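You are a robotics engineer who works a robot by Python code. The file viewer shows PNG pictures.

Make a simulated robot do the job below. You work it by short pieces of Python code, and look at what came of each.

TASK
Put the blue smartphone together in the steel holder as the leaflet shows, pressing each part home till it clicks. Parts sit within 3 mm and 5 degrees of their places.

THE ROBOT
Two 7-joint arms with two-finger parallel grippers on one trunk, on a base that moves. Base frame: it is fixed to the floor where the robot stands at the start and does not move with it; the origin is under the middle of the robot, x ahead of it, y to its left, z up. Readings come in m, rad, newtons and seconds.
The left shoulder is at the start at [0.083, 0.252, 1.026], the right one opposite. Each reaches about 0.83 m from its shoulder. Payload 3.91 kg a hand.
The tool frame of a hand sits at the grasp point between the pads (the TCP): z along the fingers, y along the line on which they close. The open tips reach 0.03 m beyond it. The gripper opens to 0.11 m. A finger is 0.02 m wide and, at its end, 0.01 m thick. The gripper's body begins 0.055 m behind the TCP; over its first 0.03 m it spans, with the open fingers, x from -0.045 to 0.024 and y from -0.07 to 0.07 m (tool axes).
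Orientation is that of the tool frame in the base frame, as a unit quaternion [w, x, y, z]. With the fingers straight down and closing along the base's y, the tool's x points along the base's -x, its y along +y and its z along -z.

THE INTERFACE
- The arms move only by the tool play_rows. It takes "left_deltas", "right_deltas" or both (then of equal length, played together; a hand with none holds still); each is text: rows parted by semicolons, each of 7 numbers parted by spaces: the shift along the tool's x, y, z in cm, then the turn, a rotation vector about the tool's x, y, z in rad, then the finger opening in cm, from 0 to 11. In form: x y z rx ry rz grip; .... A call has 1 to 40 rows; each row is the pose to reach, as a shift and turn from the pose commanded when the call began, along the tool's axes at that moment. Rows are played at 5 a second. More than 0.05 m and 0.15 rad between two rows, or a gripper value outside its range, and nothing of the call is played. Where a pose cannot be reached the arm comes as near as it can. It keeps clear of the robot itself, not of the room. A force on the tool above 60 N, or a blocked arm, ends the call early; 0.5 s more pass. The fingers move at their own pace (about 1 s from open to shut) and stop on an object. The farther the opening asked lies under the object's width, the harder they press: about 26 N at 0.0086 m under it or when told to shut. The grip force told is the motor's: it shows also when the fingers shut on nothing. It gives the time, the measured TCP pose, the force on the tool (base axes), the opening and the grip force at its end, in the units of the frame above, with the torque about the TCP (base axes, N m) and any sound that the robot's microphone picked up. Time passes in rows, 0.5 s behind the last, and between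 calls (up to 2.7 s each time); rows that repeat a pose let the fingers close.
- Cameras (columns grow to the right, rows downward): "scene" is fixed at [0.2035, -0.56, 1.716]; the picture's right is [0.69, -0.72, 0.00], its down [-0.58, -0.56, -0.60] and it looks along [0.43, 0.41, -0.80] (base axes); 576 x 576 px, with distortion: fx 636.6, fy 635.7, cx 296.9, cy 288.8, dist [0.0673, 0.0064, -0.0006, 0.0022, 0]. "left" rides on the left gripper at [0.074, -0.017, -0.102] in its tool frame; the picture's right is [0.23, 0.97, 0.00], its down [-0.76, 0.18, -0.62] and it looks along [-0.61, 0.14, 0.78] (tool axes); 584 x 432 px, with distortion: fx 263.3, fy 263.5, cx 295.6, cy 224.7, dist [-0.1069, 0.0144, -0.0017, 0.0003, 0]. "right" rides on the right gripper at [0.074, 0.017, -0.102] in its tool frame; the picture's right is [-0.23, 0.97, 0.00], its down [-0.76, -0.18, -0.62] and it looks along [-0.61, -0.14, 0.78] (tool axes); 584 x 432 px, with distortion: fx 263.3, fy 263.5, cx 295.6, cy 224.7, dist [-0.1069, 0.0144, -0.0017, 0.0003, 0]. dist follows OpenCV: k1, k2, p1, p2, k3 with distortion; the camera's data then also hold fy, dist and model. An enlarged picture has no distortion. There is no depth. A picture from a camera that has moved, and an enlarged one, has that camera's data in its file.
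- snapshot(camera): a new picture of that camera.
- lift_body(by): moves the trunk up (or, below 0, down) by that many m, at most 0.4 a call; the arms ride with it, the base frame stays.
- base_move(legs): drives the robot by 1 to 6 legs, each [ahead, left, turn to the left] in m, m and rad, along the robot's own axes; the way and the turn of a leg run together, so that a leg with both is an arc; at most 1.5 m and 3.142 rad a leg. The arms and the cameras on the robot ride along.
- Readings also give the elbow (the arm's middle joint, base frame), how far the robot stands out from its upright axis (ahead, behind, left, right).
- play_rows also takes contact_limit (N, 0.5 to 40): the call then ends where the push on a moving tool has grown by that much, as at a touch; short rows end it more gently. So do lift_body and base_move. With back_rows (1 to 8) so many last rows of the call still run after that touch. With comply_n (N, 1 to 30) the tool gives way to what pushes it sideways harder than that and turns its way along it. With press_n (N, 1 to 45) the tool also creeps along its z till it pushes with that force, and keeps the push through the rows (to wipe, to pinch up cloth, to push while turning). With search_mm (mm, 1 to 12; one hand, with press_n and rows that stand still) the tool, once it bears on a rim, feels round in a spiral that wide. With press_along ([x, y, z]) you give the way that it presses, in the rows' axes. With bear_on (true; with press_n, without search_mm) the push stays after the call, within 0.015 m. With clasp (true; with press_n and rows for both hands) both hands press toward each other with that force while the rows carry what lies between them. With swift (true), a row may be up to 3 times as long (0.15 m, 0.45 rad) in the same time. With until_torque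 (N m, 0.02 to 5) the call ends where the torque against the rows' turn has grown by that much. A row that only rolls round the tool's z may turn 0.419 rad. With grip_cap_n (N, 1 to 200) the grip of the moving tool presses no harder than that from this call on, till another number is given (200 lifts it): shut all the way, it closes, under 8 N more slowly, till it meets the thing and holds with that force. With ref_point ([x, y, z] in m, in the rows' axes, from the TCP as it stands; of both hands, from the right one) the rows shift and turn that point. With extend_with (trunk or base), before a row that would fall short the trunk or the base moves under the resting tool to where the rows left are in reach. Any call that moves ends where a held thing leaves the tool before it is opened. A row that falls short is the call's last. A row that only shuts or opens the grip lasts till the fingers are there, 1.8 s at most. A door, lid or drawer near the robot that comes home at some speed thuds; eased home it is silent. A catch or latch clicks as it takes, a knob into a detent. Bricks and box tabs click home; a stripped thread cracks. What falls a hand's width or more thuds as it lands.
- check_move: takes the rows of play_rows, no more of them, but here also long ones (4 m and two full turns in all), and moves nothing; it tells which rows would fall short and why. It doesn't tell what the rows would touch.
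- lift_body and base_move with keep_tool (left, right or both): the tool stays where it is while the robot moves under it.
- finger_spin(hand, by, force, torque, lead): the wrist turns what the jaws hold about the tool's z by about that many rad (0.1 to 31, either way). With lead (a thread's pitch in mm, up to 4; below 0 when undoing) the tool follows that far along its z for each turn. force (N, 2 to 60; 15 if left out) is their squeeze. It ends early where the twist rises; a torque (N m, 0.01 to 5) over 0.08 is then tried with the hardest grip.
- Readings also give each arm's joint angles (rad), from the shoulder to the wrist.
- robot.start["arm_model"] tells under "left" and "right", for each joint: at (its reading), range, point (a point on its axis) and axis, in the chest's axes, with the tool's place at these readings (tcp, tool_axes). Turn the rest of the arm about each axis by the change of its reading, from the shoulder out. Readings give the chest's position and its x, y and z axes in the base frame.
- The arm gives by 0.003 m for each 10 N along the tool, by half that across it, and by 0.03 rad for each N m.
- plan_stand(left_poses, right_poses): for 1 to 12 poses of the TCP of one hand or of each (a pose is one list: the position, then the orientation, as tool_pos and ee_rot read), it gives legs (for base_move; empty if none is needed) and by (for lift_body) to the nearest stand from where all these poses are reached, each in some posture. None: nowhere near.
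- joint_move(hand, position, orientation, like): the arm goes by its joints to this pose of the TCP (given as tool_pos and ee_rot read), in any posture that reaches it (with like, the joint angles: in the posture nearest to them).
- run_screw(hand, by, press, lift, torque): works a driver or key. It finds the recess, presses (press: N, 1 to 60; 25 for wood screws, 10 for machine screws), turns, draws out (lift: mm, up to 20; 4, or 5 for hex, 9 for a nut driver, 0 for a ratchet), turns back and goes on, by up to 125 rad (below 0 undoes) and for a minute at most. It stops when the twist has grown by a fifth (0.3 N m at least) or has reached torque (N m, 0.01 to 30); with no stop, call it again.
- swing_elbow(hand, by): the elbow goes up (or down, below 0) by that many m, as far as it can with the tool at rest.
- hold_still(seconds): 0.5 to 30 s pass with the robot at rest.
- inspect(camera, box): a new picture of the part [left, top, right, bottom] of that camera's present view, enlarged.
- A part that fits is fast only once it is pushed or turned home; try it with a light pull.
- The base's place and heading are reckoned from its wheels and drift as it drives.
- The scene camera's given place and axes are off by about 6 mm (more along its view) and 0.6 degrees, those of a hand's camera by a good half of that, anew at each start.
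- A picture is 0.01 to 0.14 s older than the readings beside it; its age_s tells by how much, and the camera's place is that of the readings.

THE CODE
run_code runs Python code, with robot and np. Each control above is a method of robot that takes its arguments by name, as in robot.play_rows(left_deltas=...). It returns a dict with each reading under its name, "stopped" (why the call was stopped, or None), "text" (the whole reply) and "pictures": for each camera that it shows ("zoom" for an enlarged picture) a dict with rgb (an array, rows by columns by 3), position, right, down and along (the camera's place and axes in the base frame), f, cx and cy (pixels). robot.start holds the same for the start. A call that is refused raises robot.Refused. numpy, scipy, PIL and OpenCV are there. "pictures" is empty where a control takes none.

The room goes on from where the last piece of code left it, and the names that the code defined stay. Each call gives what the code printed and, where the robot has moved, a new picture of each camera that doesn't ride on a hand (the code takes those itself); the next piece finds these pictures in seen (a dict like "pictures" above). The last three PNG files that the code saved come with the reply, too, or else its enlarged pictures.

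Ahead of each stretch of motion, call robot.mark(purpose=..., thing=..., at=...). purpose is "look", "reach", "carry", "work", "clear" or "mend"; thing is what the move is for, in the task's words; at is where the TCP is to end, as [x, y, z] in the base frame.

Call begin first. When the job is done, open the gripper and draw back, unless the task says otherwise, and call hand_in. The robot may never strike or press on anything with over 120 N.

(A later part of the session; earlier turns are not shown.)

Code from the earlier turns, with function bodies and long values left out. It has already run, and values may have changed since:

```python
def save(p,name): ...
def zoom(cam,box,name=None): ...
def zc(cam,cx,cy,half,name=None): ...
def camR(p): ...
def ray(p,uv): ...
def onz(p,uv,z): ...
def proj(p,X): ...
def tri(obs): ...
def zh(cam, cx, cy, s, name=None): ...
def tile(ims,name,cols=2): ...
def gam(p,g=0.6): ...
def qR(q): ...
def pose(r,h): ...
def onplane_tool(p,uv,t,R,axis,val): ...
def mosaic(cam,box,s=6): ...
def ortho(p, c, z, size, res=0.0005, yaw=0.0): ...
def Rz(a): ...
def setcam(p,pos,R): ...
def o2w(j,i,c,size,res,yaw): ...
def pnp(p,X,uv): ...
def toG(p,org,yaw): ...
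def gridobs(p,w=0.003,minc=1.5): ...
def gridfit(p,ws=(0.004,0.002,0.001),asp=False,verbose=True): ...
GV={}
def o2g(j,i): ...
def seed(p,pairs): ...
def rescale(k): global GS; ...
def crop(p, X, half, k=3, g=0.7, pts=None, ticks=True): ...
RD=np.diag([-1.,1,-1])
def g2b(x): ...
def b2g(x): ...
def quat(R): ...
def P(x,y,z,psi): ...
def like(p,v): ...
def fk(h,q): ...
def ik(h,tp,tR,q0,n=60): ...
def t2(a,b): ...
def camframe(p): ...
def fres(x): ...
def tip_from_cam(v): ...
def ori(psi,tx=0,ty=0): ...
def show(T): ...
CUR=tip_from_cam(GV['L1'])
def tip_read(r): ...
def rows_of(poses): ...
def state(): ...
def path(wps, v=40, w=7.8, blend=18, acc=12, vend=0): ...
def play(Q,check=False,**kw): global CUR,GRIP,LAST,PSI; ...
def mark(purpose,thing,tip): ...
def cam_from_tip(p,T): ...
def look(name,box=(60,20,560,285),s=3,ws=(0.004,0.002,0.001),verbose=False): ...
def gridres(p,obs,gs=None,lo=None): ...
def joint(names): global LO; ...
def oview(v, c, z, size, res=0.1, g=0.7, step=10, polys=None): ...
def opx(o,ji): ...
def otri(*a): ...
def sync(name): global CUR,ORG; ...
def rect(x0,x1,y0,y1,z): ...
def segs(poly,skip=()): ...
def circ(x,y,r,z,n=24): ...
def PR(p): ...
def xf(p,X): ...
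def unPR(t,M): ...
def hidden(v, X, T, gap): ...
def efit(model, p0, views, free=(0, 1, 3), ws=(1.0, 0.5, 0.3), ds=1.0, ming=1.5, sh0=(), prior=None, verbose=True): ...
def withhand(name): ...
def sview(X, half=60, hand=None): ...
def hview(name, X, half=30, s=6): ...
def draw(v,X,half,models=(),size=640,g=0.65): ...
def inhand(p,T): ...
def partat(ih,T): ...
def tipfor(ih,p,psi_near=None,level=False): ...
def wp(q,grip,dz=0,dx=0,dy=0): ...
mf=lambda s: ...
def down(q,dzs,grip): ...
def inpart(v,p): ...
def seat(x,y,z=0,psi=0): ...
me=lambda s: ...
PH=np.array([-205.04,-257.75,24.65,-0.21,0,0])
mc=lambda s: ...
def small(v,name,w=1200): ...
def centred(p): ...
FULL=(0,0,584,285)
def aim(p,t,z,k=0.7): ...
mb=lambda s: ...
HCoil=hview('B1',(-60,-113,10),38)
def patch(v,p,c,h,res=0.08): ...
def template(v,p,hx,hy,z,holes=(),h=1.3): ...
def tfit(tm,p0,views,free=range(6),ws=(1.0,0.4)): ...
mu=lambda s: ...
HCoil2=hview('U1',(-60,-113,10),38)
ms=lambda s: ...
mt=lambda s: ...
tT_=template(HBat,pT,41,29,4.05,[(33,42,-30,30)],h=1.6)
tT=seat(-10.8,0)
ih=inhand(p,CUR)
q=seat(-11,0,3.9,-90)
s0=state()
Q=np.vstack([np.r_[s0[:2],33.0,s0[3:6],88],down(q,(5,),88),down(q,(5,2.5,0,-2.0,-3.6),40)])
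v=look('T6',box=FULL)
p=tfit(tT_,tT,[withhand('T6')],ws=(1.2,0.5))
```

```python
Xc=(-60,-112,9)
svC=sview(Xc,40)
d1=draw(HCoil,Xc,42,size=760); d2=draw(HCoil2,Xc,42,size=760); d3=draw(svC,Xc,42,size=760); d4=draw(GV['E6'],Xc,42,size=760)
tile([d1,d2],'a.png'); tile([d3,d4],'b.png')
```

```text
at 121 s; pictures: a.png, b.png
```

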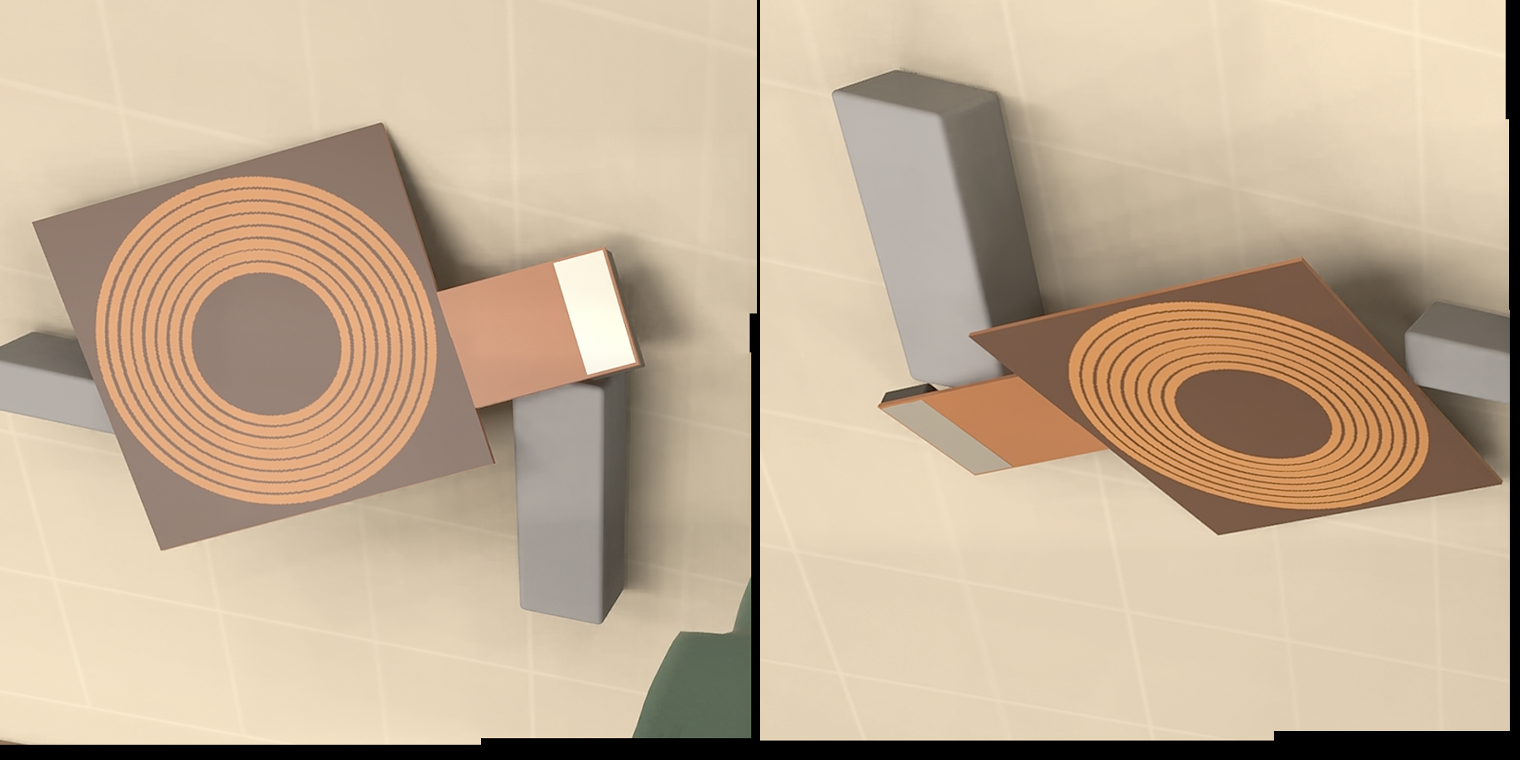

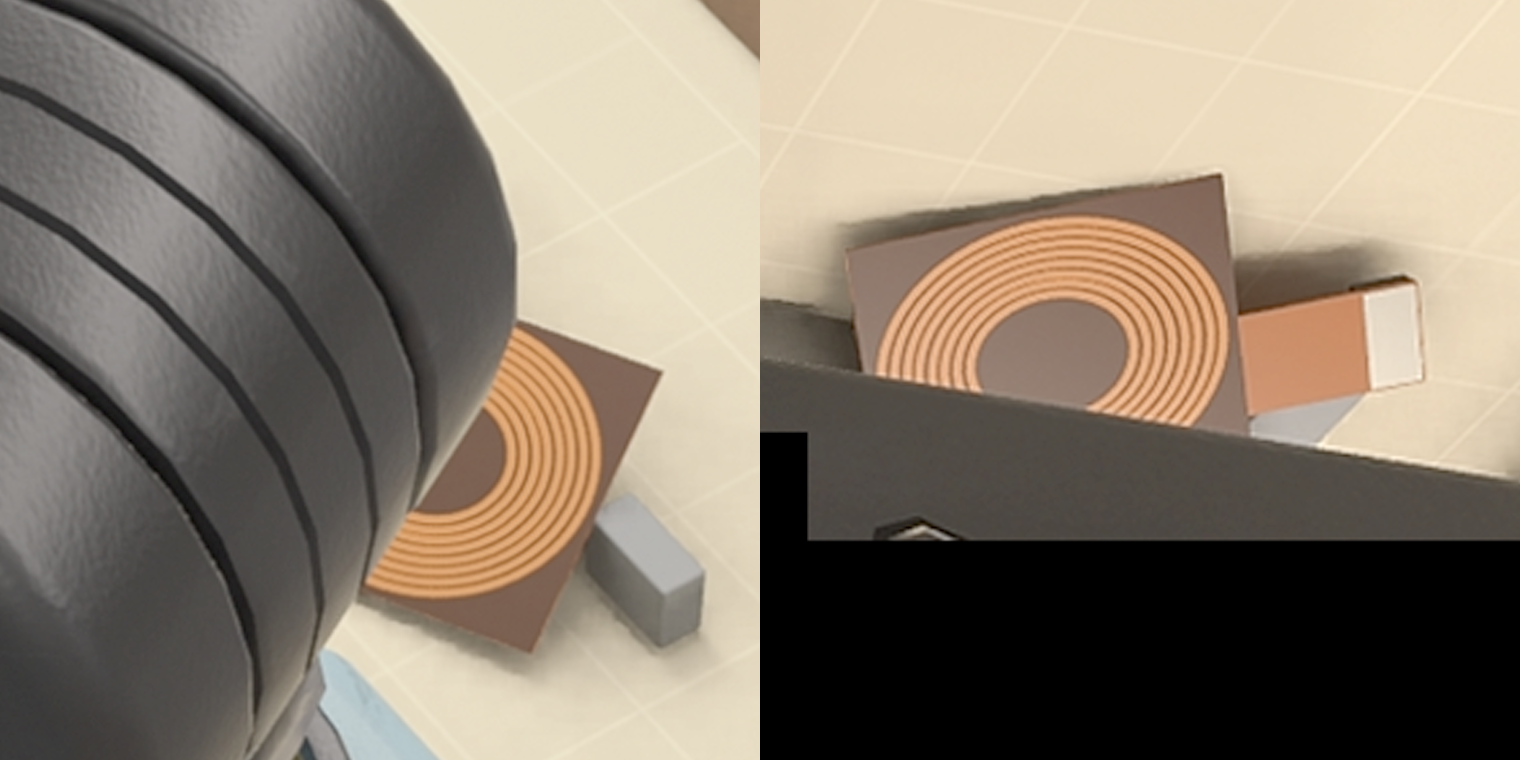

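```python
pts={}
for n,a,b in [('A',(383,123),(1219,535)),('B',(33,222),(1502,484)),('C',(161,550),(1303,262)),('D',(493,464),(969,336)),('E',(604,249),(975,476)),('F',(638,365),(878,406)),('G',(437,292),(1108,450)),('H',(476,409),(1022,379)),('r1',(520,607),(943,113)),('r2',(602,624),(833,94)),('plug',(644,366),(887,390))]:
    X,res=tri([(d1,a),(d2,(b[0]-760,b[1]))]); pts[n]=X*1000; print(n,pts[n].round(2),res)
print('small rest',onz(d3,[(630,495),(706,573),(667,595),(594,517)],0.010)*1000)
print('long rest',onz(d2,[(912-760,378),(833-760,94),(943-760,113)],0.010)*1000)
c0=np.mean([pts[k] for k in 'ABCD'],0); u=pts['A']+pts['D']-pts['B']-pts['C']; vv=pts['A']+pts['B']-pts['C']-pts['D']; u/=np.linalg.norm(u); n=np.cross(u,vv); n/=np.linalg.norm(n); Rc_=np.c_[u,np.cross(n,u),n]
for k in pts: print(k,((pts[k]-c0)@Rc_).round(2))
pW=unPR(c0,Rc_); print(pW,Rc_)
```

```text
A [ -84.15 -113.29    0.22] [0.2 0.2]
B [ -66.76 -149.25    3.66] [0.2 0.2]
C [ -38.44 -134.29   17.77] [0.2 0.2]
D [-55.74 -98.34  14.53] [0.1 0.1]
E [-78.57 -89.03   5.87] [0.2 0.2]
F [-68.79 -83.93  10.56] [0.1 0.1]
G [ -70.53 -105.98    7.43] [0.1 0.1]
H [ -60.73 -100.95   12.1 ] [0.4 0.4]
r1 [-35.18 -97.73   9.32] [0. 0.]
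r2 [-35.49 -87.85   9.69] [0.2 0.2]
plug [-67.95 -83.81   8.34] [0. 0.]
small rest [[ -47.7427 -141.4348   10.    ]
 [ -47.5768 -154.9938   10.    ]
 [ -52.9368 -155.062    10.    ]
 [ -52.8652 -141.7137   10.    ]]
long rest [[-64.835  -88.1411  10.    ]
 [-35.5068 -88.2609  10.    ]
 [-34.9327 -98.1973  10.    ]]
A [20.07 17.57 -0.03]
B [-20.02  17.5    0.03]
C [-20.04 -17.5   -0.03]
D [ 19.99 -17.57   0.03]
E [38.96  0.41  0.26]
F [ 38.9  -11.57   0.07]
G [20.13  0.52  0.31]
H [ 20.01 -11.44   0.1 ]
r1 [ 12.07 -32.34 -12.98]
r2 [ 21.05 -36.46 -13.59]
plug [ 38.84 -11.41  -2.3 ]
[ -61.2721 -123.792     9.0464  116.7688    6.381   -23.5818] [[-0.433  -0.8082 -0.3992]
 [ 0.8975 -0.4275 -0.108 ]
 [-0.0834 -0.4051  0.9105]]
at 121 s; pictures: none, as the robot has not moved
```

```python
mw=lambda s:[((s[0],0.6,0),(s[0],s[1],0)),((s[0],s[1],0),(-s[0],s[1],0)),((-s[0],s[1],0),(-s[0],-s[1],0)),((-s[0],-s[1],0),(s[0],-s[1],0)),((s[0],-s[1],0),(s[0],-11.6,0))]+segs(rect(s[2],s[3],s[4],s[5],0.1))+segs([(s[6]*np.cos(a),s[7]*np.sin(a),0) for a in np.arange(36)*np.pi/18])
nh=lambda v:{k:x for k,x in v.items() if k!='hand'}
p=efit(mw,pW,[nh(HCoil),nh(HCoil2),GV['S0']],free=range(6),sh0=(20,17.5,33.2,38.6,-11.3,0.3,8.6,7.5),ws=(0.8,0.5,0.3)); pW=p[:6]; shW=p[6:]; mCoil=mw(shW)
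tile([draw(v_,Xc,42,[(mCoil,pW)],size=500) for v_ in (HCoil,HCoil2,GV['S0'])],'a.png',3)
hA=hview('T6',seat(45,-5)[:3],28); hB=hview('T6',seat(-63,-14)[:3],16)
sK=None
vs=[(inpart(hA,PH),(45,-6)),(inpart(GV['M1'],PH),(45,-6)),(inpart(GV['M3'],PH),(45,-6)),(inpart(GV['T1'],PH),(-63,-10))]
tile([oview(v_,c,2.4,(44,30),0.0625,step=2) for v_,c in vs],'b.png')
```

```text
fit [ -61.26 -123.79    9.13  116.82    6.44  -23.28   20.05   17.48   33.25   38.87  -11.51    0.53    8.34    7.21] sd [0.01 0.02 0.02 0.05 0.05 0.09 0.02 0.01 0.04 0.04 0.06 0.06 0.03 0.03] n [204, 204, 196] med 0.049 inl 0.73
at 121 s; pictures: a.png, b.png
```

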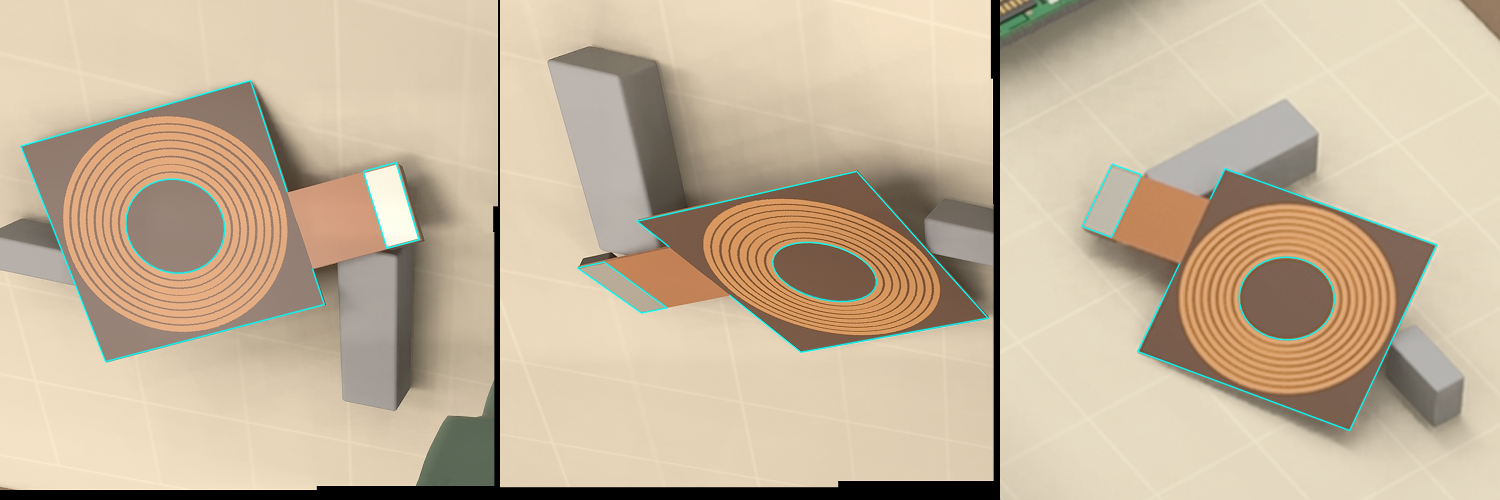

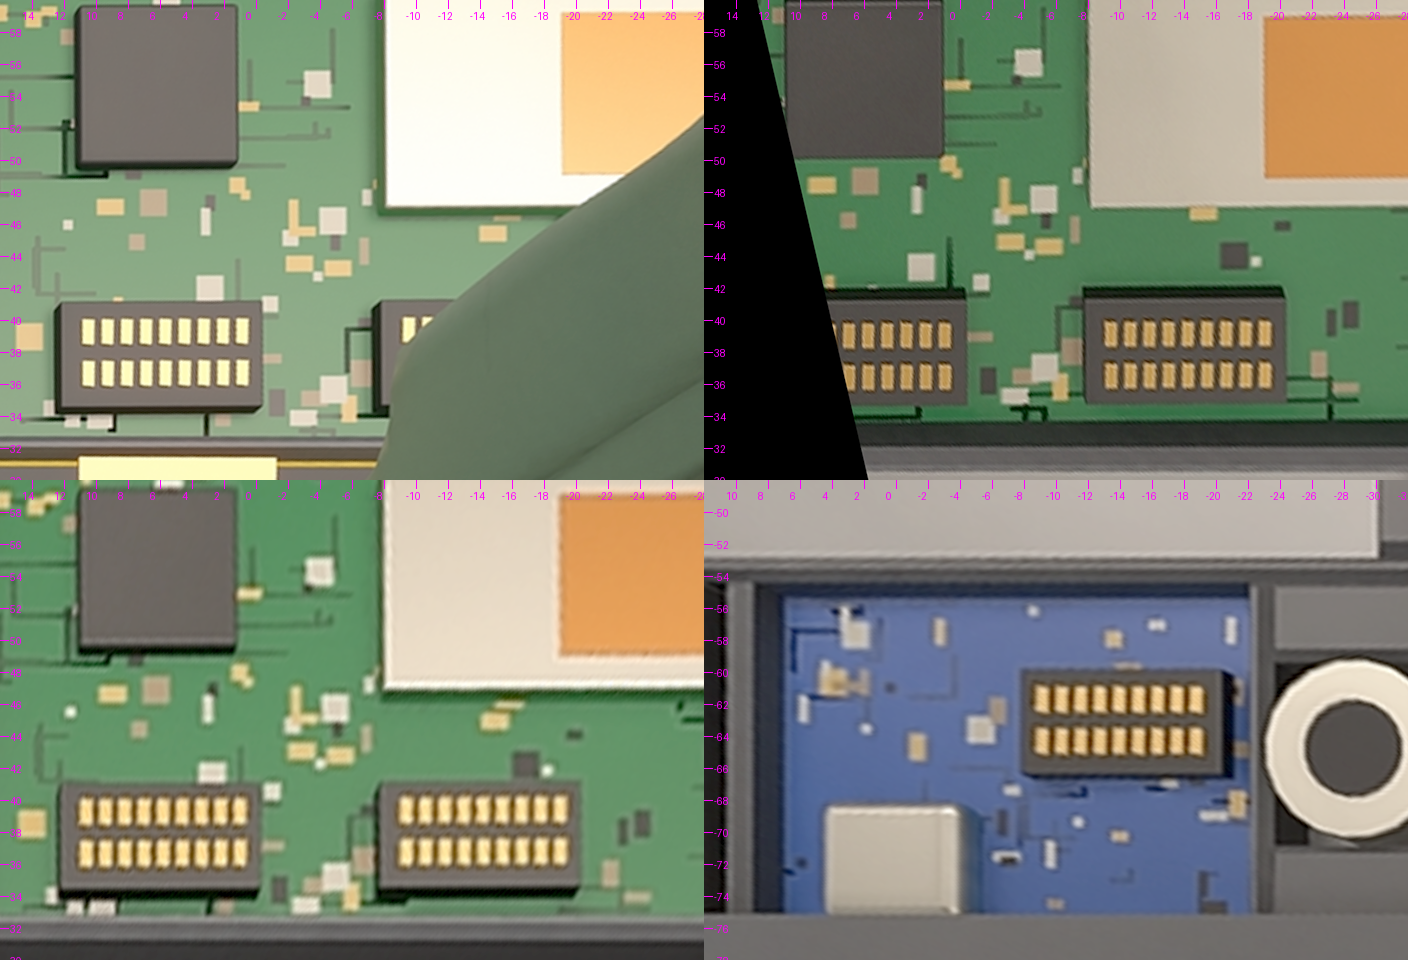

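```python
ihW=(np.array([13,-9.25,-1.4]),RD@Rz(np.pi/2)); qp=tipfor(ihW,pW,27); s0=state(); print(qp); nW=PR(pW)[:,2]
def back(q,d,grip): return (*(q[:3]+d*nW),q[3],grip,q[4],q[5])
mark('reach','charging coil',qp)
Q=path([(s0[0],s0[1],56,-90,44),back(qp,42,68),back(qp,11,68)],blend=14,acc=6,w=7.5); print(Q.round(1)); play(Q,check=True)
```

```text
[ -54.2004 -109.7716   12.3261   26.8164    6.4356  -23.276 ]
[[-216.  -257.7   28.5  -90.2    0.     0.    40.5]
 [-216.  -257.7   37.8  -90.1    0.     0.    41.7]
 [-215.2 -256.9   52.7  -89.3    0.    -0.1   43.7]
 [-210.4 -252.2   55.8  -85.5    0.2   -0.9   44.9]
 [-204.3 -246.2   55.6  -80.6    0.5   -1.9   45.9]
 [-196.9 -238.8   55.3  -74.6    0.8   -3.1   47.2]
 [-188.3 -230.3   55.   -67.7    1.2   -4.5   48.6]
 [-179.3 -221.4   54.6  -60.4    1.6   -5.9   50.1]
 [-170.3 -212.6   54.3  -53.2    2.    -7.3   51.6]
 [-161.3 -203.7   54.   -46.     2.4   -8.8   53. ]
 [-152.3 -194.8   53.7  -38.8    2.8  -10.2   54.5]
 [-143.4 -186.    53.3  -31.6    3.2  -11.6   56. ]
 [-134.4 -177.1   53.   -24.3    3.6  -13.1   57.5]
 [-125.4 -168.3   52.7  -17.1    4.   -14.5   59. ]
 [-116.4 -159.4   52.3   -9.9    4.4  -16.    60.5]
 [-107.4 -150.6   52.    -2.7    4.8  -17.4   61.9]
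 [ -98.5 -141.7   51.7    4.5    5.2  -18.8   63.4]
 [ -89.8 -133.1   51.4   11.5    5.6  -20.2   64.9]
 [ -82.4 -125.8   51.1   17.5    5.9  -21.4   66.1]
 [ -76.3 -119.8   50.9   22.4    6.2  -22.4   67.1]
 [ -70.1 -114.7   47.4   26.2    6.4  -23.2   67.9]
 [ -63.6 -112.4   34.1   26.8    6.4  -23.3   68. ]
 [ -59.9 -111.4   25.6   26.8    6.4  -23.3   68. ]
 [ -58.5 -111.    22.4   26.8    6.4  -23.3   68. ]]
24 rows; every row is in reach
at 121 s; pictures: scene
```

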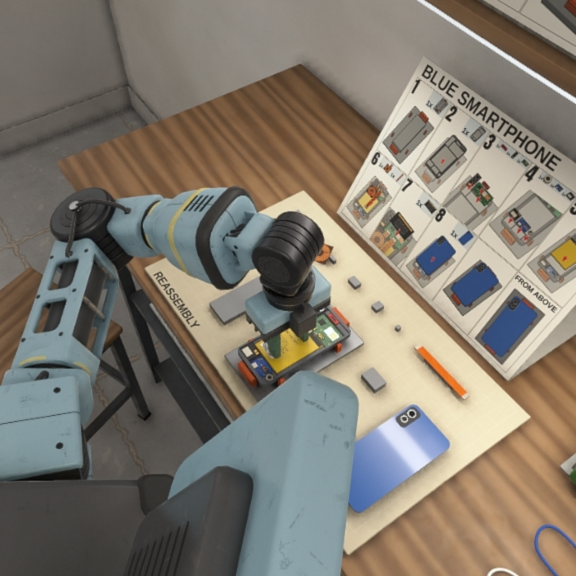

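```python
r=play(Q)
v=look('W1',box=FULL); sync('W1'); small(v,'a.png')
hv=hview('W1',Xc,42); sv=sview(Xc,40,'W1')
p=efit(mCoil,pW,[hv,GV['S0'],nh(HCoil)],free=range(6)); print(inhand(p,CUR))
tile([draw(hv,Xc,45,[(mCoil,p)],size=760),draw(sv,Xc,50,size=760)],'b.png')
```

```text
t 125.8 rows 24 stopped: None | F [-0.3, -0.1, 0.6] T [0.01, -0.01, 0.02] gap 0.0681 gripF 0.1
 cmd  tip [ -58.54 -110.97   22.36] psi 26.82 tilt(x,y) [  6.44 -23.28]
 read tip [ -58.55 -109.68   21.42] psi 26.99 tilt(x,y) [  6.82 -23.19] q [1.84, 1.504, -1.035, 1.759, 1.267, -1.51, 1.044] trunk [-0.296, 0.219]
  >> left joints allow a turn about the tool's z of: [4.014, -1.92]
W1 n 303 med 0.019 seen tip [ -59.56 -109.59   22.16] psi 27.07 tilt(x,y) [  6.92 -23.25]
sync tip [ -59.56 -109.59   22.16] psi 27.07 tilt(x,y) [  6.92 -23.25] org dev [ 0.78 -0.28 -0.53]
fit [ -61.26 -123.74    9.13  116.8     6.4   -23.44] sd [0.02 0.01 0.02 0.05 0.08 0.11] n [205, 196, 205] med 0.050 inl 0.78
(array([ 12.7306, -10.9398,   9.5477]), array([[-0.0028,  1.    , -0.0011],
       [ 1.    ,  0.0028,  0.0091],
       [ 0.0091, -0.0011, -1.    ]]))
at 126 s; pictures: scene, a.png, b.png
```

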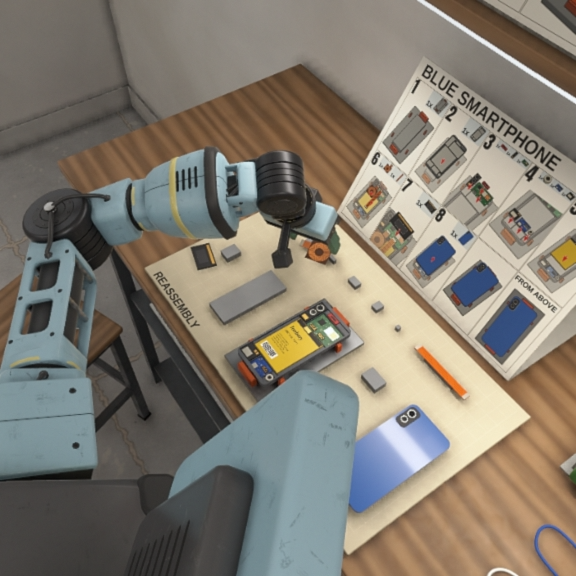

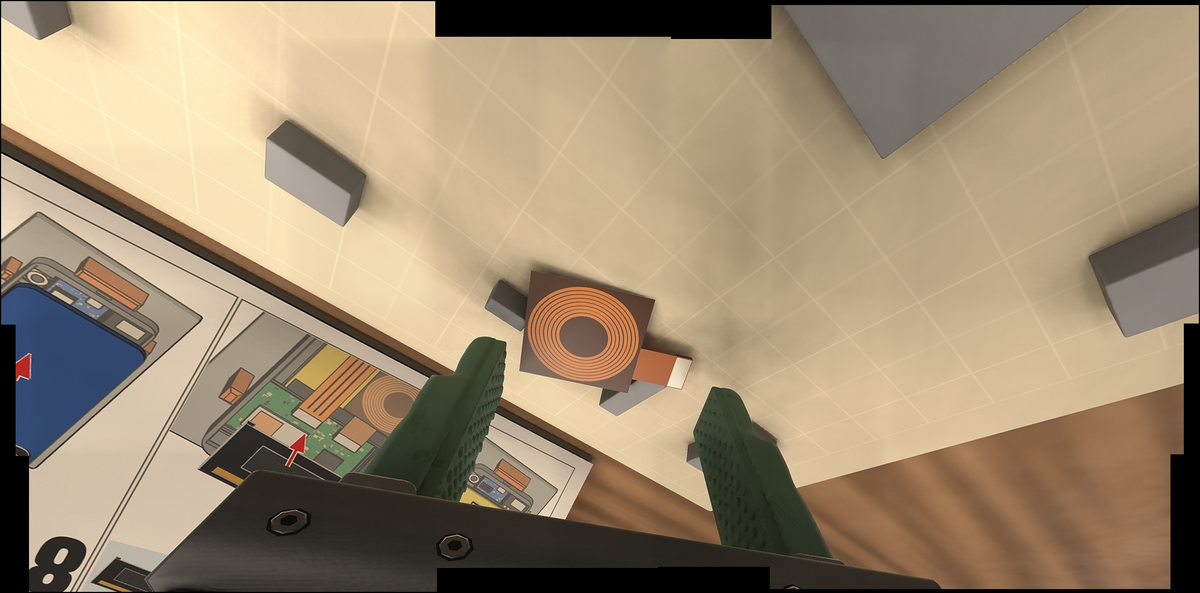

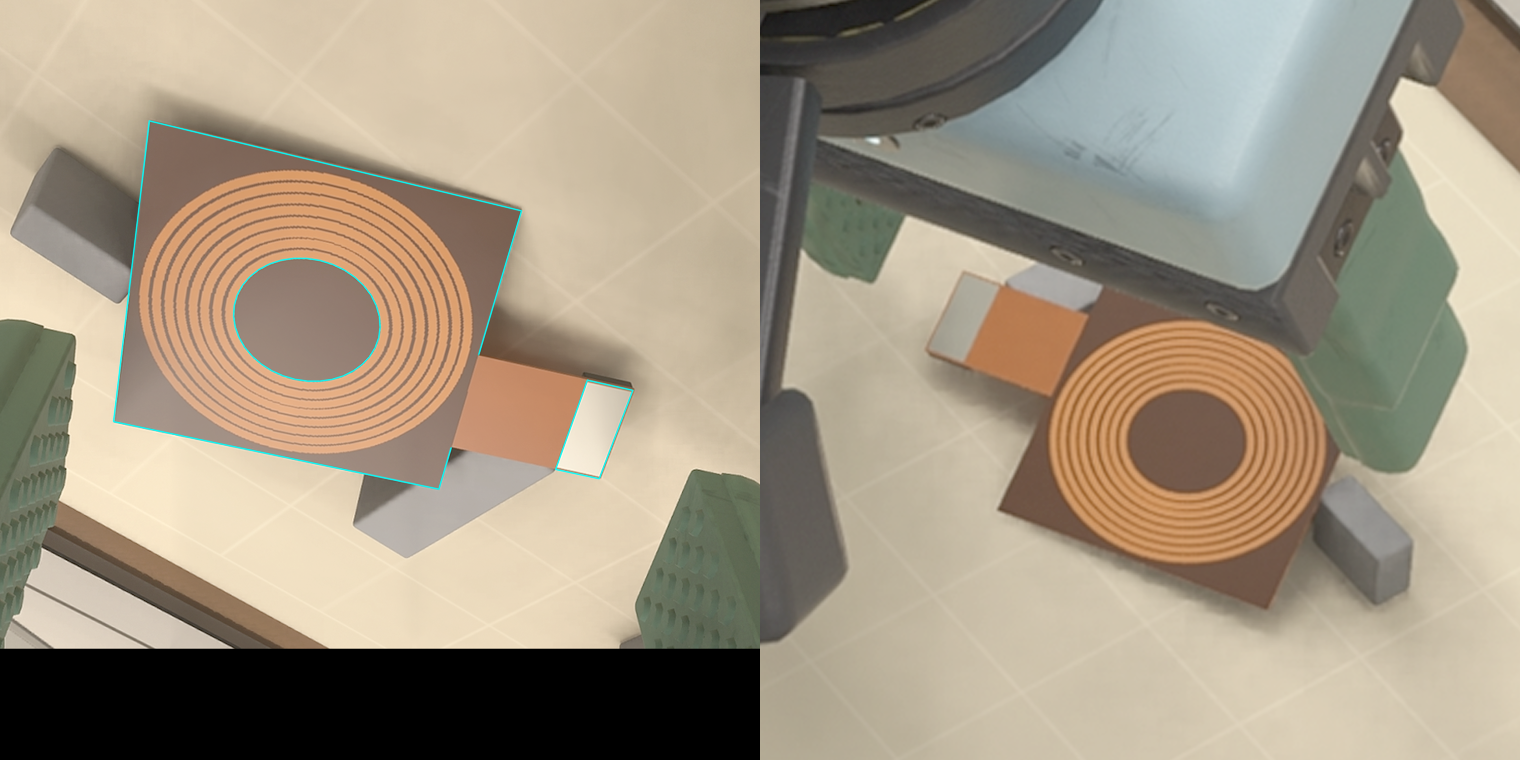

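```python
pW=p.copy(); qp=tipfor((np.array([13,-9.45,-1.2]),ihW[1]),pW,27); nW=PR(pW)[:,2]
Q=np.array([np.r_[qp[:3]+d*nW,qp[3:6],g_] for d,g_ in ((7.5,68),(2.5,65),(0,65))])
r=play(Q)
v=look('W2',box=FULL); sync('W2')
hv=hview('W2',Xc,42); sv=sview(Xc,40,'W2')
p=efit(mCoil,pW,[hv,GV['S0'],nh(HCoil)],free=range(6)); print(inhand(p,CUR))
tile([draw(hv,Xc,45,[(mCoil,p)],size=760),draw(sv,Xc,50,size=760)],'b.png')
```

```text
t 126.8 rows 3 stopped: None | F [0.2, -0.4, -0.1] T [0.01, -0.01, -0.02] gap 0.0651 gripF 0.1
 cmd  tip [ -54.37 -109.57   12.5 ] psi 26.80 tilt(x,y) [  6.4  -23.44]
 read tip [ -55.   -110.05   11.91] psi 26.62 tilt(x,y) [  6.05 -23.32] q [1.82, 1.503, -1.044, 1.744, 1.269, -1.471, 1.035] trunk [-0.296, 0.218]
  >> left joints allow a turn about the tool's z of: [4.014, -1.92]
W2 n 288 med 0.018 seen tip [ -54.27 -109.77   12.45] psi 26.73 tilt(x,y) [  6.28 -23.39]
sync tip [ -54.27 -109.77   12.45] psi 26.73 tilt(x,y) [  6.28 -23.39] org dev [-0.59 -0.16 -0.5 ]
fit [ -61.26 -123.75    9.13  116.81    6.42  -23.47] sd [0.02 0.01 0.02 0.04 0.08 0.1 ] n [205, 195, 205] med 0.046 inl 0.79
(array([12.971 , -9.2544, -1.2289]), array([[ 0.0011,  1.    ,  0.0023],
       [ 1.    , -0.001 , -0.0016],
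       [-0.0016,  0.0023, -1.    ]]))
at 127 s; pictures: scene, b.png
```

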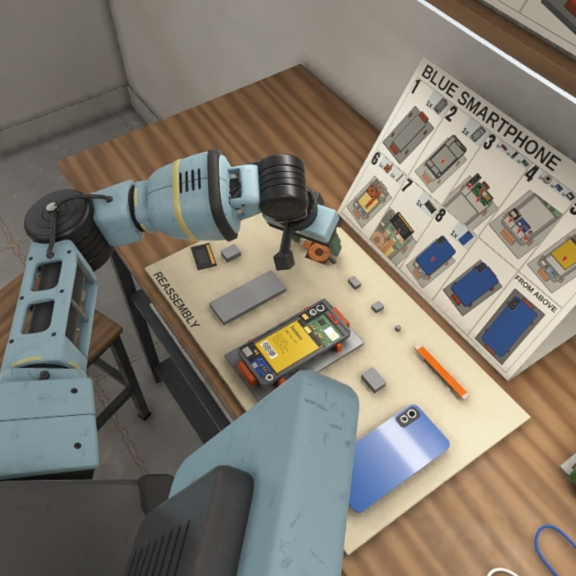

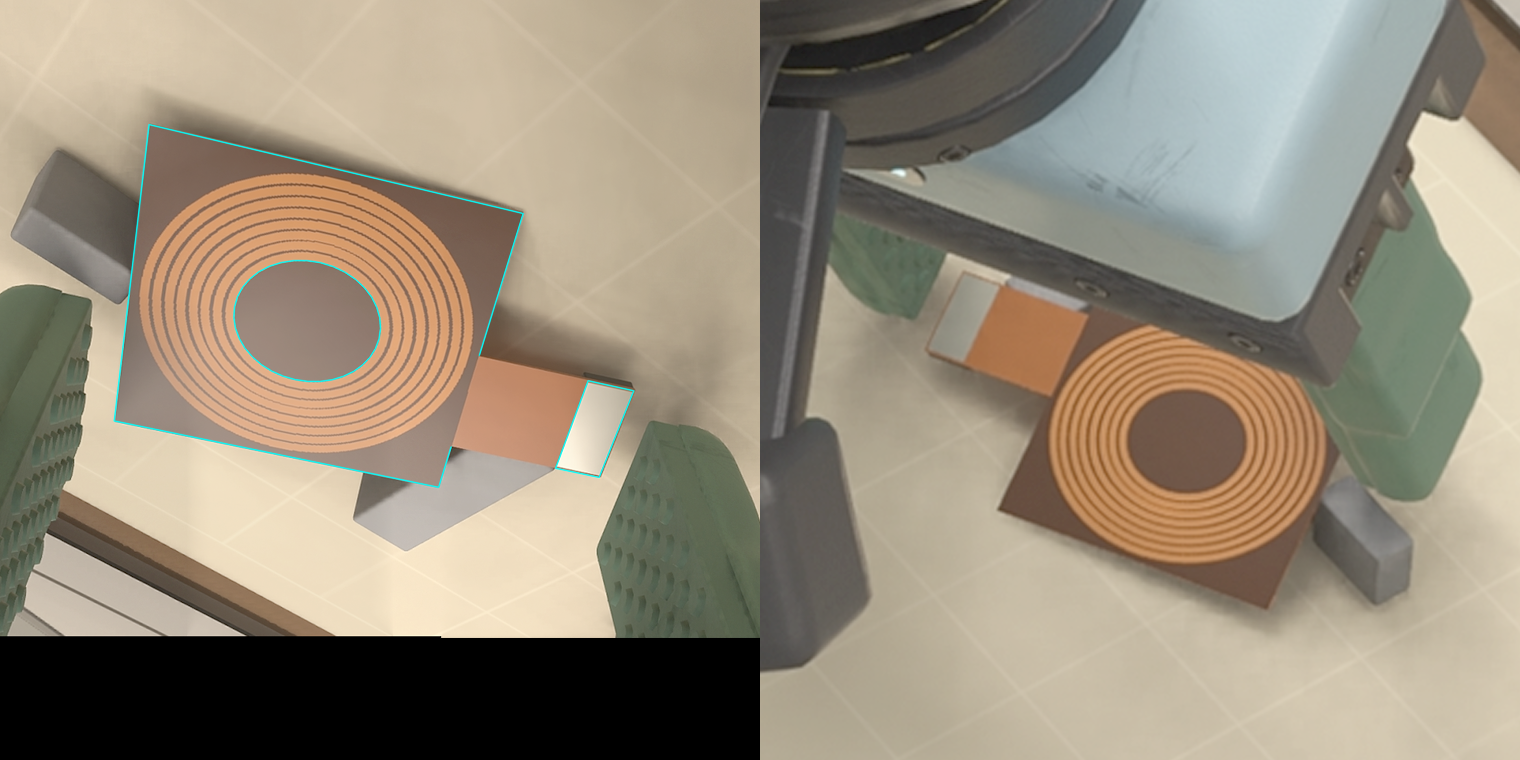

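```python
r=play([np.r_[state()[:6],0]],grip_cap_n=7)
v=look('W3',box=FULL); sync('W3')
hv=hview('W3',Xc,42); sv=sview(Xc,40,'W3')
p=efit(mCoil,pW,[hv,sv],free=range(6)); ih=inhand(p,CUR); print(ih)
tile([draw(hv,Xc,45,[(mCoil,p)],size=760),draw(sv,Xc,50,[(mCoil,p)],size=760)],'b.png')
```

```text
t 127.8 rows 1 stopped: None | F [0.4, -0.3, 0.3] T [0.03, 0.0, 0.01] gap 0.0584 gripF 5.1
 cmd  tip [ -54.27 -109.77   12.45] psi 26.73 tilt(x,y) [  6.28 -23.39]
 read tip [ -54.89 -110.16   11.95] psi 26.62 tilt(x,y) [  6.05 -23.32] q [1.82, 1.503, -1.044, 1.744, 1.269, -1.471, 1.035] trunk [-0.296, 0.218]
  >> left_mean force: [0.01, 0.01, -0.13]
  >> right_mean force: [0.17, -0.22, -0.1]
  >> left joints allow a turn about the tool's z of: [4.014, -1.92]
W3 n 287 med 0.020 seen tip [ -54.62 -109.41   11.83] psi 26.71 tilt(x,y) [  6.28 -23.4 ]
sync tip [ -54.62 -109.41   11.83] psi 26.71 tilt(x,y) [  6.28 -23.4 ] org dev [-0.43 -0.58  0.21]
fit [ -61.34 -123.65    9.18  116.8     6.44  -23.48] sd [0.04 0.03 0.05 0.08 0.12 0.14] n [179, 122] med 0.040 inl 0.92
(array([12.591 , -9.6564, -1.7596]), array([[ 0.0009,  1.    ,  0.0025],
       [ 1.    , -0.0009, -0.0018],
       [-0.0018,  0.0025, -1.    ]]))
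at 128 s; pictures: scene, b.png
```

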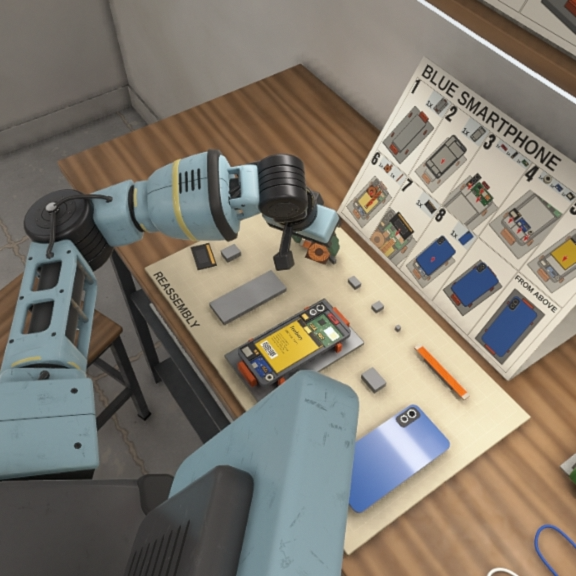

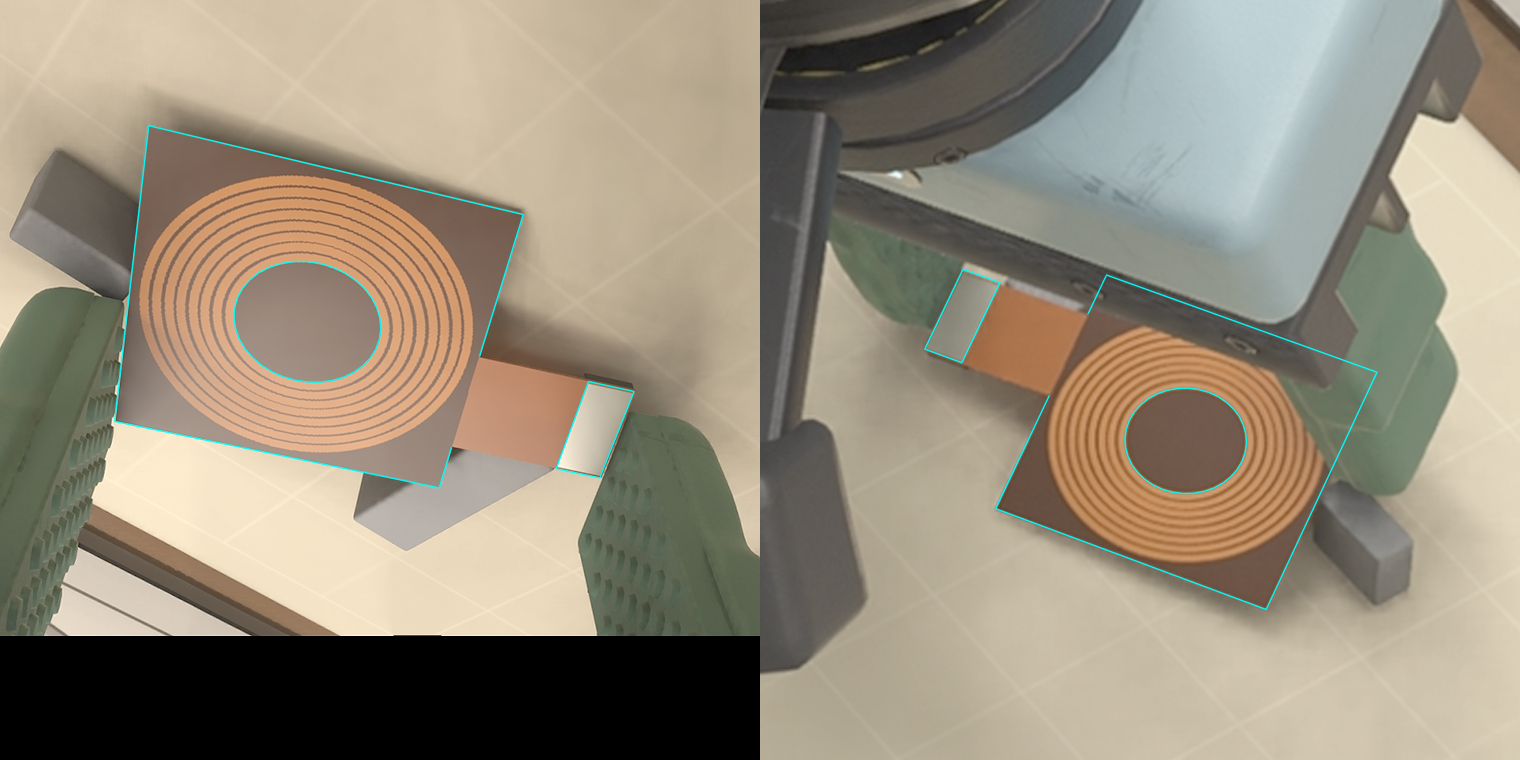

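```python
tW=seat(2.1,11.4,4.6); q=tipfor(ih,tW,-90,level=True); s0=state(); print(q)
mark('carry','charging coil',q)
Q=path([back(s0,50,0),wp(q,0,dz=22),wp(q,0,dz=6.5)],blend=12,acc=5,w=7.5); r=play(Q)
v=look('W4',box=FULL); sync('W4')
pp=partat(ih,CUR); Xw=pp[:3]+[9,0,0]; hv=hview('W4',Xw,42); sv=sview(Xw,50,'W4')
p=efit(mCoil,pp,[hv,sv],free=range(6)); print(inhand(p,CUR),tW)
tile([draw(hv,Xw,48,[(mCoil,p)],size=760),draw(sv,Xw,55,[(mCoil,p)],size=760)],'b.png')
```

```text
[-193.2999 -258.9931   27.4904  -90.2638    0.        0.    ]
t 133.5 rows 26 stopped: None | F [0.1, -0.8, 0.2] T [-0.01, -0.02, -0.03] gap 0.0584 gripF 4.6
 cmd  tip [-193.3  -258.99   33.99] psi -90.26 tilt(x,y) [0. 0.]
 read tip [-193.01 -259.83   34.73] psi -90.36 tilt(x,y) [-0.12  0.4 ] q [1.909, 1.318, -0.967, 2.021, 1.677, -1.922, -0.525] trunk [-0.296, 0.218]
  >> left joints allow a turn about the tool's z of: [2.443, -3.491]
W4 n 309 med 0.020 seen tip [-192.57 -259.44   35.17] psi -90.26 tilt(x,y) [-0.17  0.16]
sync tip [-192.57 -259.44   35.17] psi -90.26 tilt(x,y) [-0.17  0.16] org dev [-0.33 -0.17 -0.38]
fit [-202.16 -246.94   36.68   -0.02   -0.29   -0.24] sd [0.03 0.02 0.05 0.08 0.13 0.14] n [179, 34] med 0.025 inl 0.89
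(array([12.4601, -9.6556, -1.5207]), array([[ 0.0041,  1.    ,  0.0022],
       [ 1.    , -0.0041, -0.0071],
       [-0.0071,  0.0023, -1.    ]])) [-202.8982 -246.3578   29.25     -0.21      0.        0.    ]
at 133 s; pictures: scene, b.png
```

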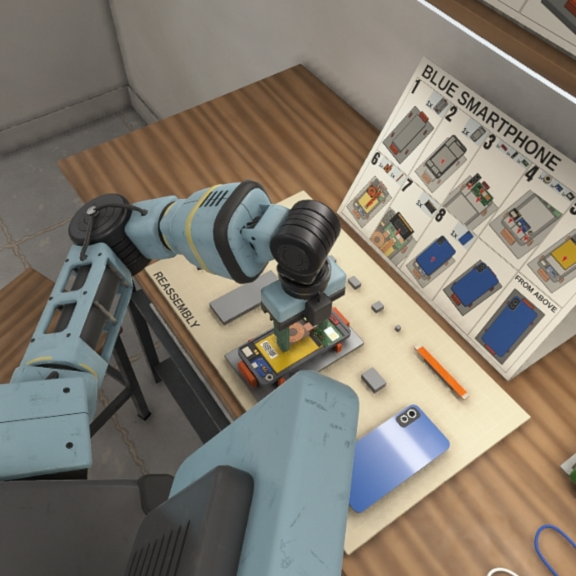

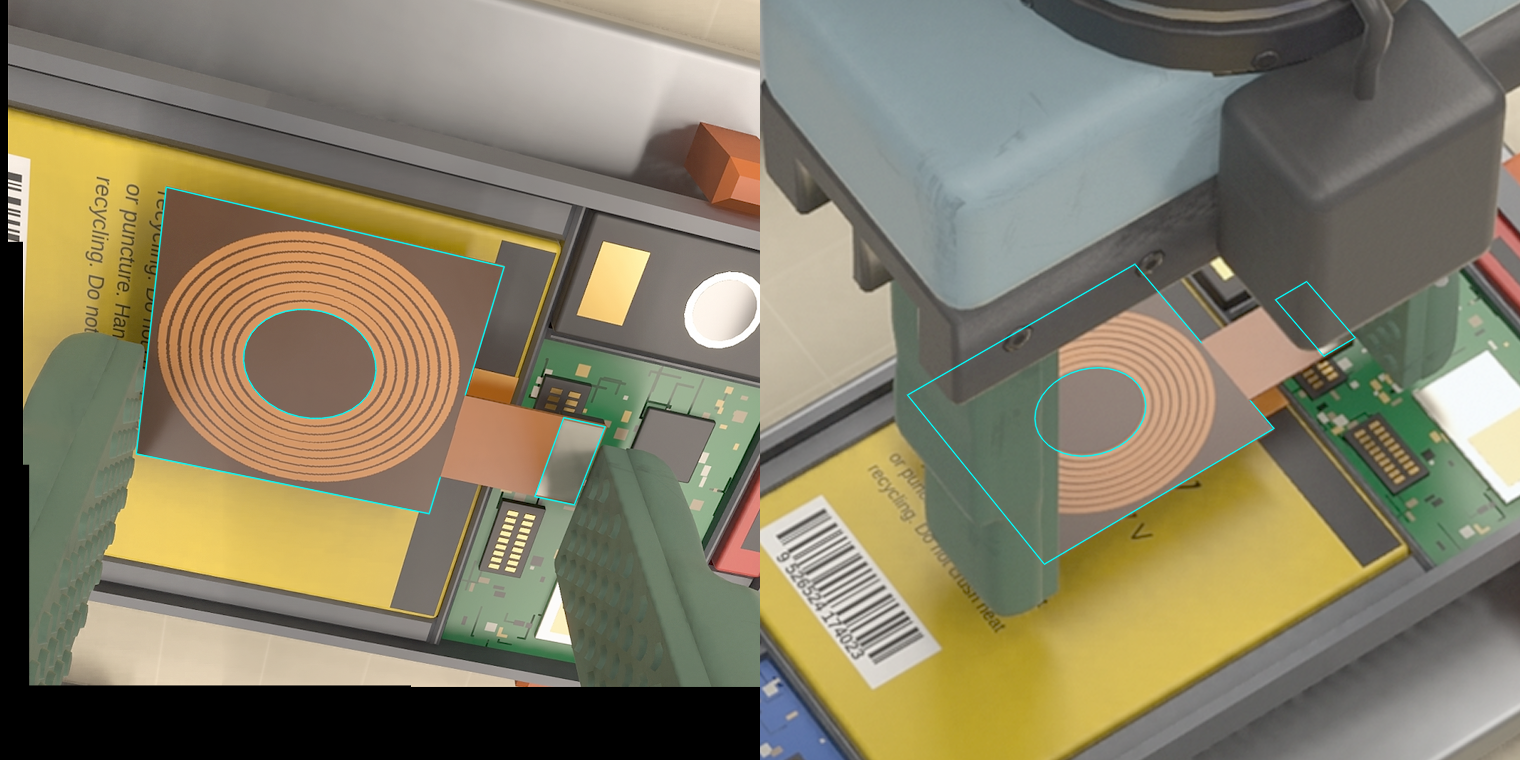

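```python
ih=inhand(p,CUR); q=aim(p,tW,29.0,0.85)
r=play(down(q,(3.8,1,0),0))
v=look('W5',box=FULL); sync('W5'); pp=partat(ih,CUR); print(pp,tW)
Xw=pp[:3]+[9,0,0]; hv=hview('W5',Xw,42); sv=sview(Xw,50,'W5')
p=efit(mCoil,pp,[hv,sv],free=range(6))
tile([draw(hv,Xw+[20,0,0],28,[(mCoil,p)]),draw(sv,Xw+[20,0,0],30)],'b.png')
```

```text
t 134.3 rows 3 stopped: None | F [0.6, -0.2, -0.6] T [-0.01, -0.01, 0.01] gap 0.0584 gripF 5.1
 cmd  tip [-193.19 -258.95   29.  ] psi -90.45 tilt(x,y) [-0.17  0.16]
 read tip [-193.69 -258.63   30.49] psi -90.36 tilt(x,y) [-0.12  0.4 ] q [1.897, 1.325, -0.97, 2.028, 1.67, -1.906, -0.527] trunk [-0.296, 0.218]
  >> left joints allow a turn about the tool's z of: [2.443, -3.491]
W5 n 292 med 0.017 seen tip [-193.06 -259.32   29.87] psi -90.27 tilt(x,y) [-0.19  0.09]
sync tip [-193.06 -259.32   29.87] psi -90.27 tilt(x,y) [-0.19  0.09] org dev [-0.51  0.69  0.52]
[-202.6531 -246.8057   31.3683   -0.0349   -0.3173   -0.3178] [-202.8982 -246.3578   29.25     -0.21      0.        0.    ]
fit [-202.65 -246.46   32.14   -0.38    0.23    0.4 ] sd [0.02 0.06 0.12 0.09 0.15 0.18] n [179, 0] med 0.017 inl 0.94
at 134 s; pictures: scene, b.png
```

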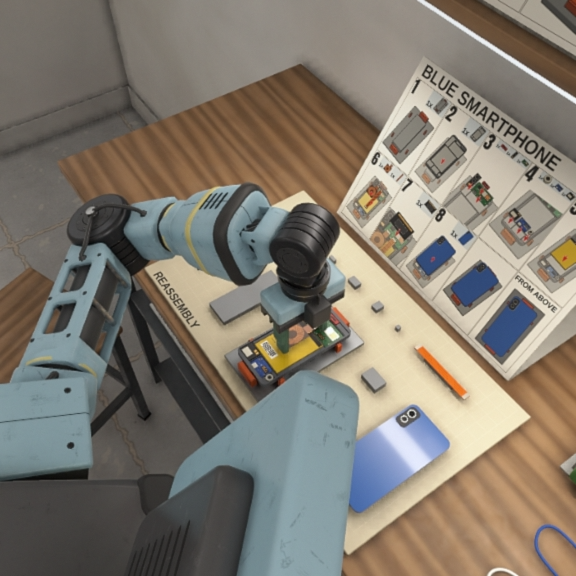

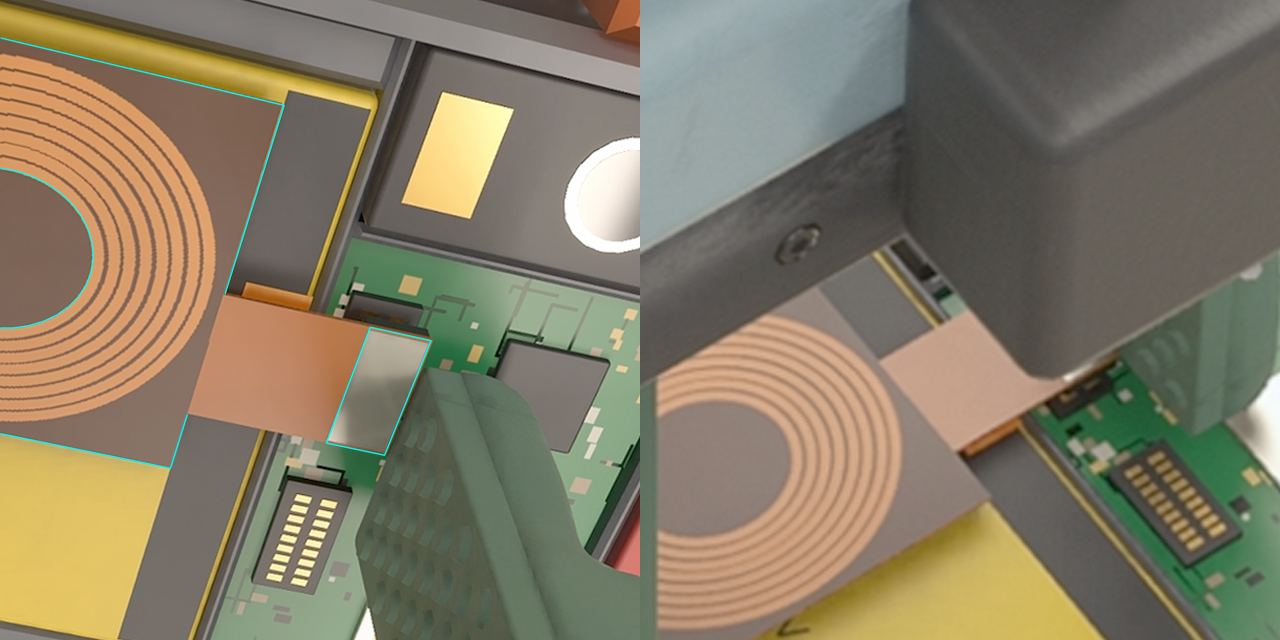

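```python
q=aim(pp,tW,29.05,0.6); q[3]=state()[3]
r=play([np.r_[q,0],np.r_[q,0],np.r_[q,64]])
v=look('W6',box=FULL); sync('W6'); pp=partat(ih,CUR); print(pp,tW)
Xw=tW[:3]+[9,0,0]; hv=hview('W6',Xw,42); sv=sview(Xw,50)
p=efit(mCoil,tW+[0,0,1,0,0,0],[hv,sv],free=range(6))
tile([draw(hv,Xw,42,[(mCoil,p)]),draw(sv,Xw,42,[(mCoil,p)])],'b.png')
```

```text
t 135.1 rows 3 stopped: None | F [2.0, -0.3, 2.1] T [0.02, 0.02, -0.01] gap 0.0635 gripF 0.1
 cmd  tip [-193.21 -259.05   29.05] psi -90.27 tilt(x,y) [-0.19  0.09]
 read tip [-192.1  -260.05   28.9 ] psi -90.36 tilt(x,y) [-0.12  0.4 ] q [1.894, 1.325, -0.972, 2.028, 1.669, -1.904, -0.527] trunk [-0.296, 0.218]
  >> left_mean force: [1.27, -0.17, 1.48]
  >> right_mean force: [0.2, -0.05, 0.05]
  >> left joints allow a turn about the tool's z of: [2.443, -3.491]
W6 n 284 med 0.018 seen tip [-192.63 -259.31   28.52] psi -90.24 tilt(x,y) [-0.18  0.11]
sync tip [-192.63 -259.31   28.52] psi -90.24 tilt(x,y) [-0.18  0.11] org dev [ 0.39 -0.61  0.42]
[-202.2287 -246.8093   30.0248   -0.0057   -0.3103   -0.2903] [-202.8982 -246.3578   29.25     -0.21      0.        0.    ]
fit [-202.66 -246.45   30.48    0.16   -0.49   -0.  ] sd [0.02 0.02 0.04 0.07 0.17 0.12] n [205, 121] med 0.047 inl 0.71
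at 135 s; pictures: scene, b.png
```

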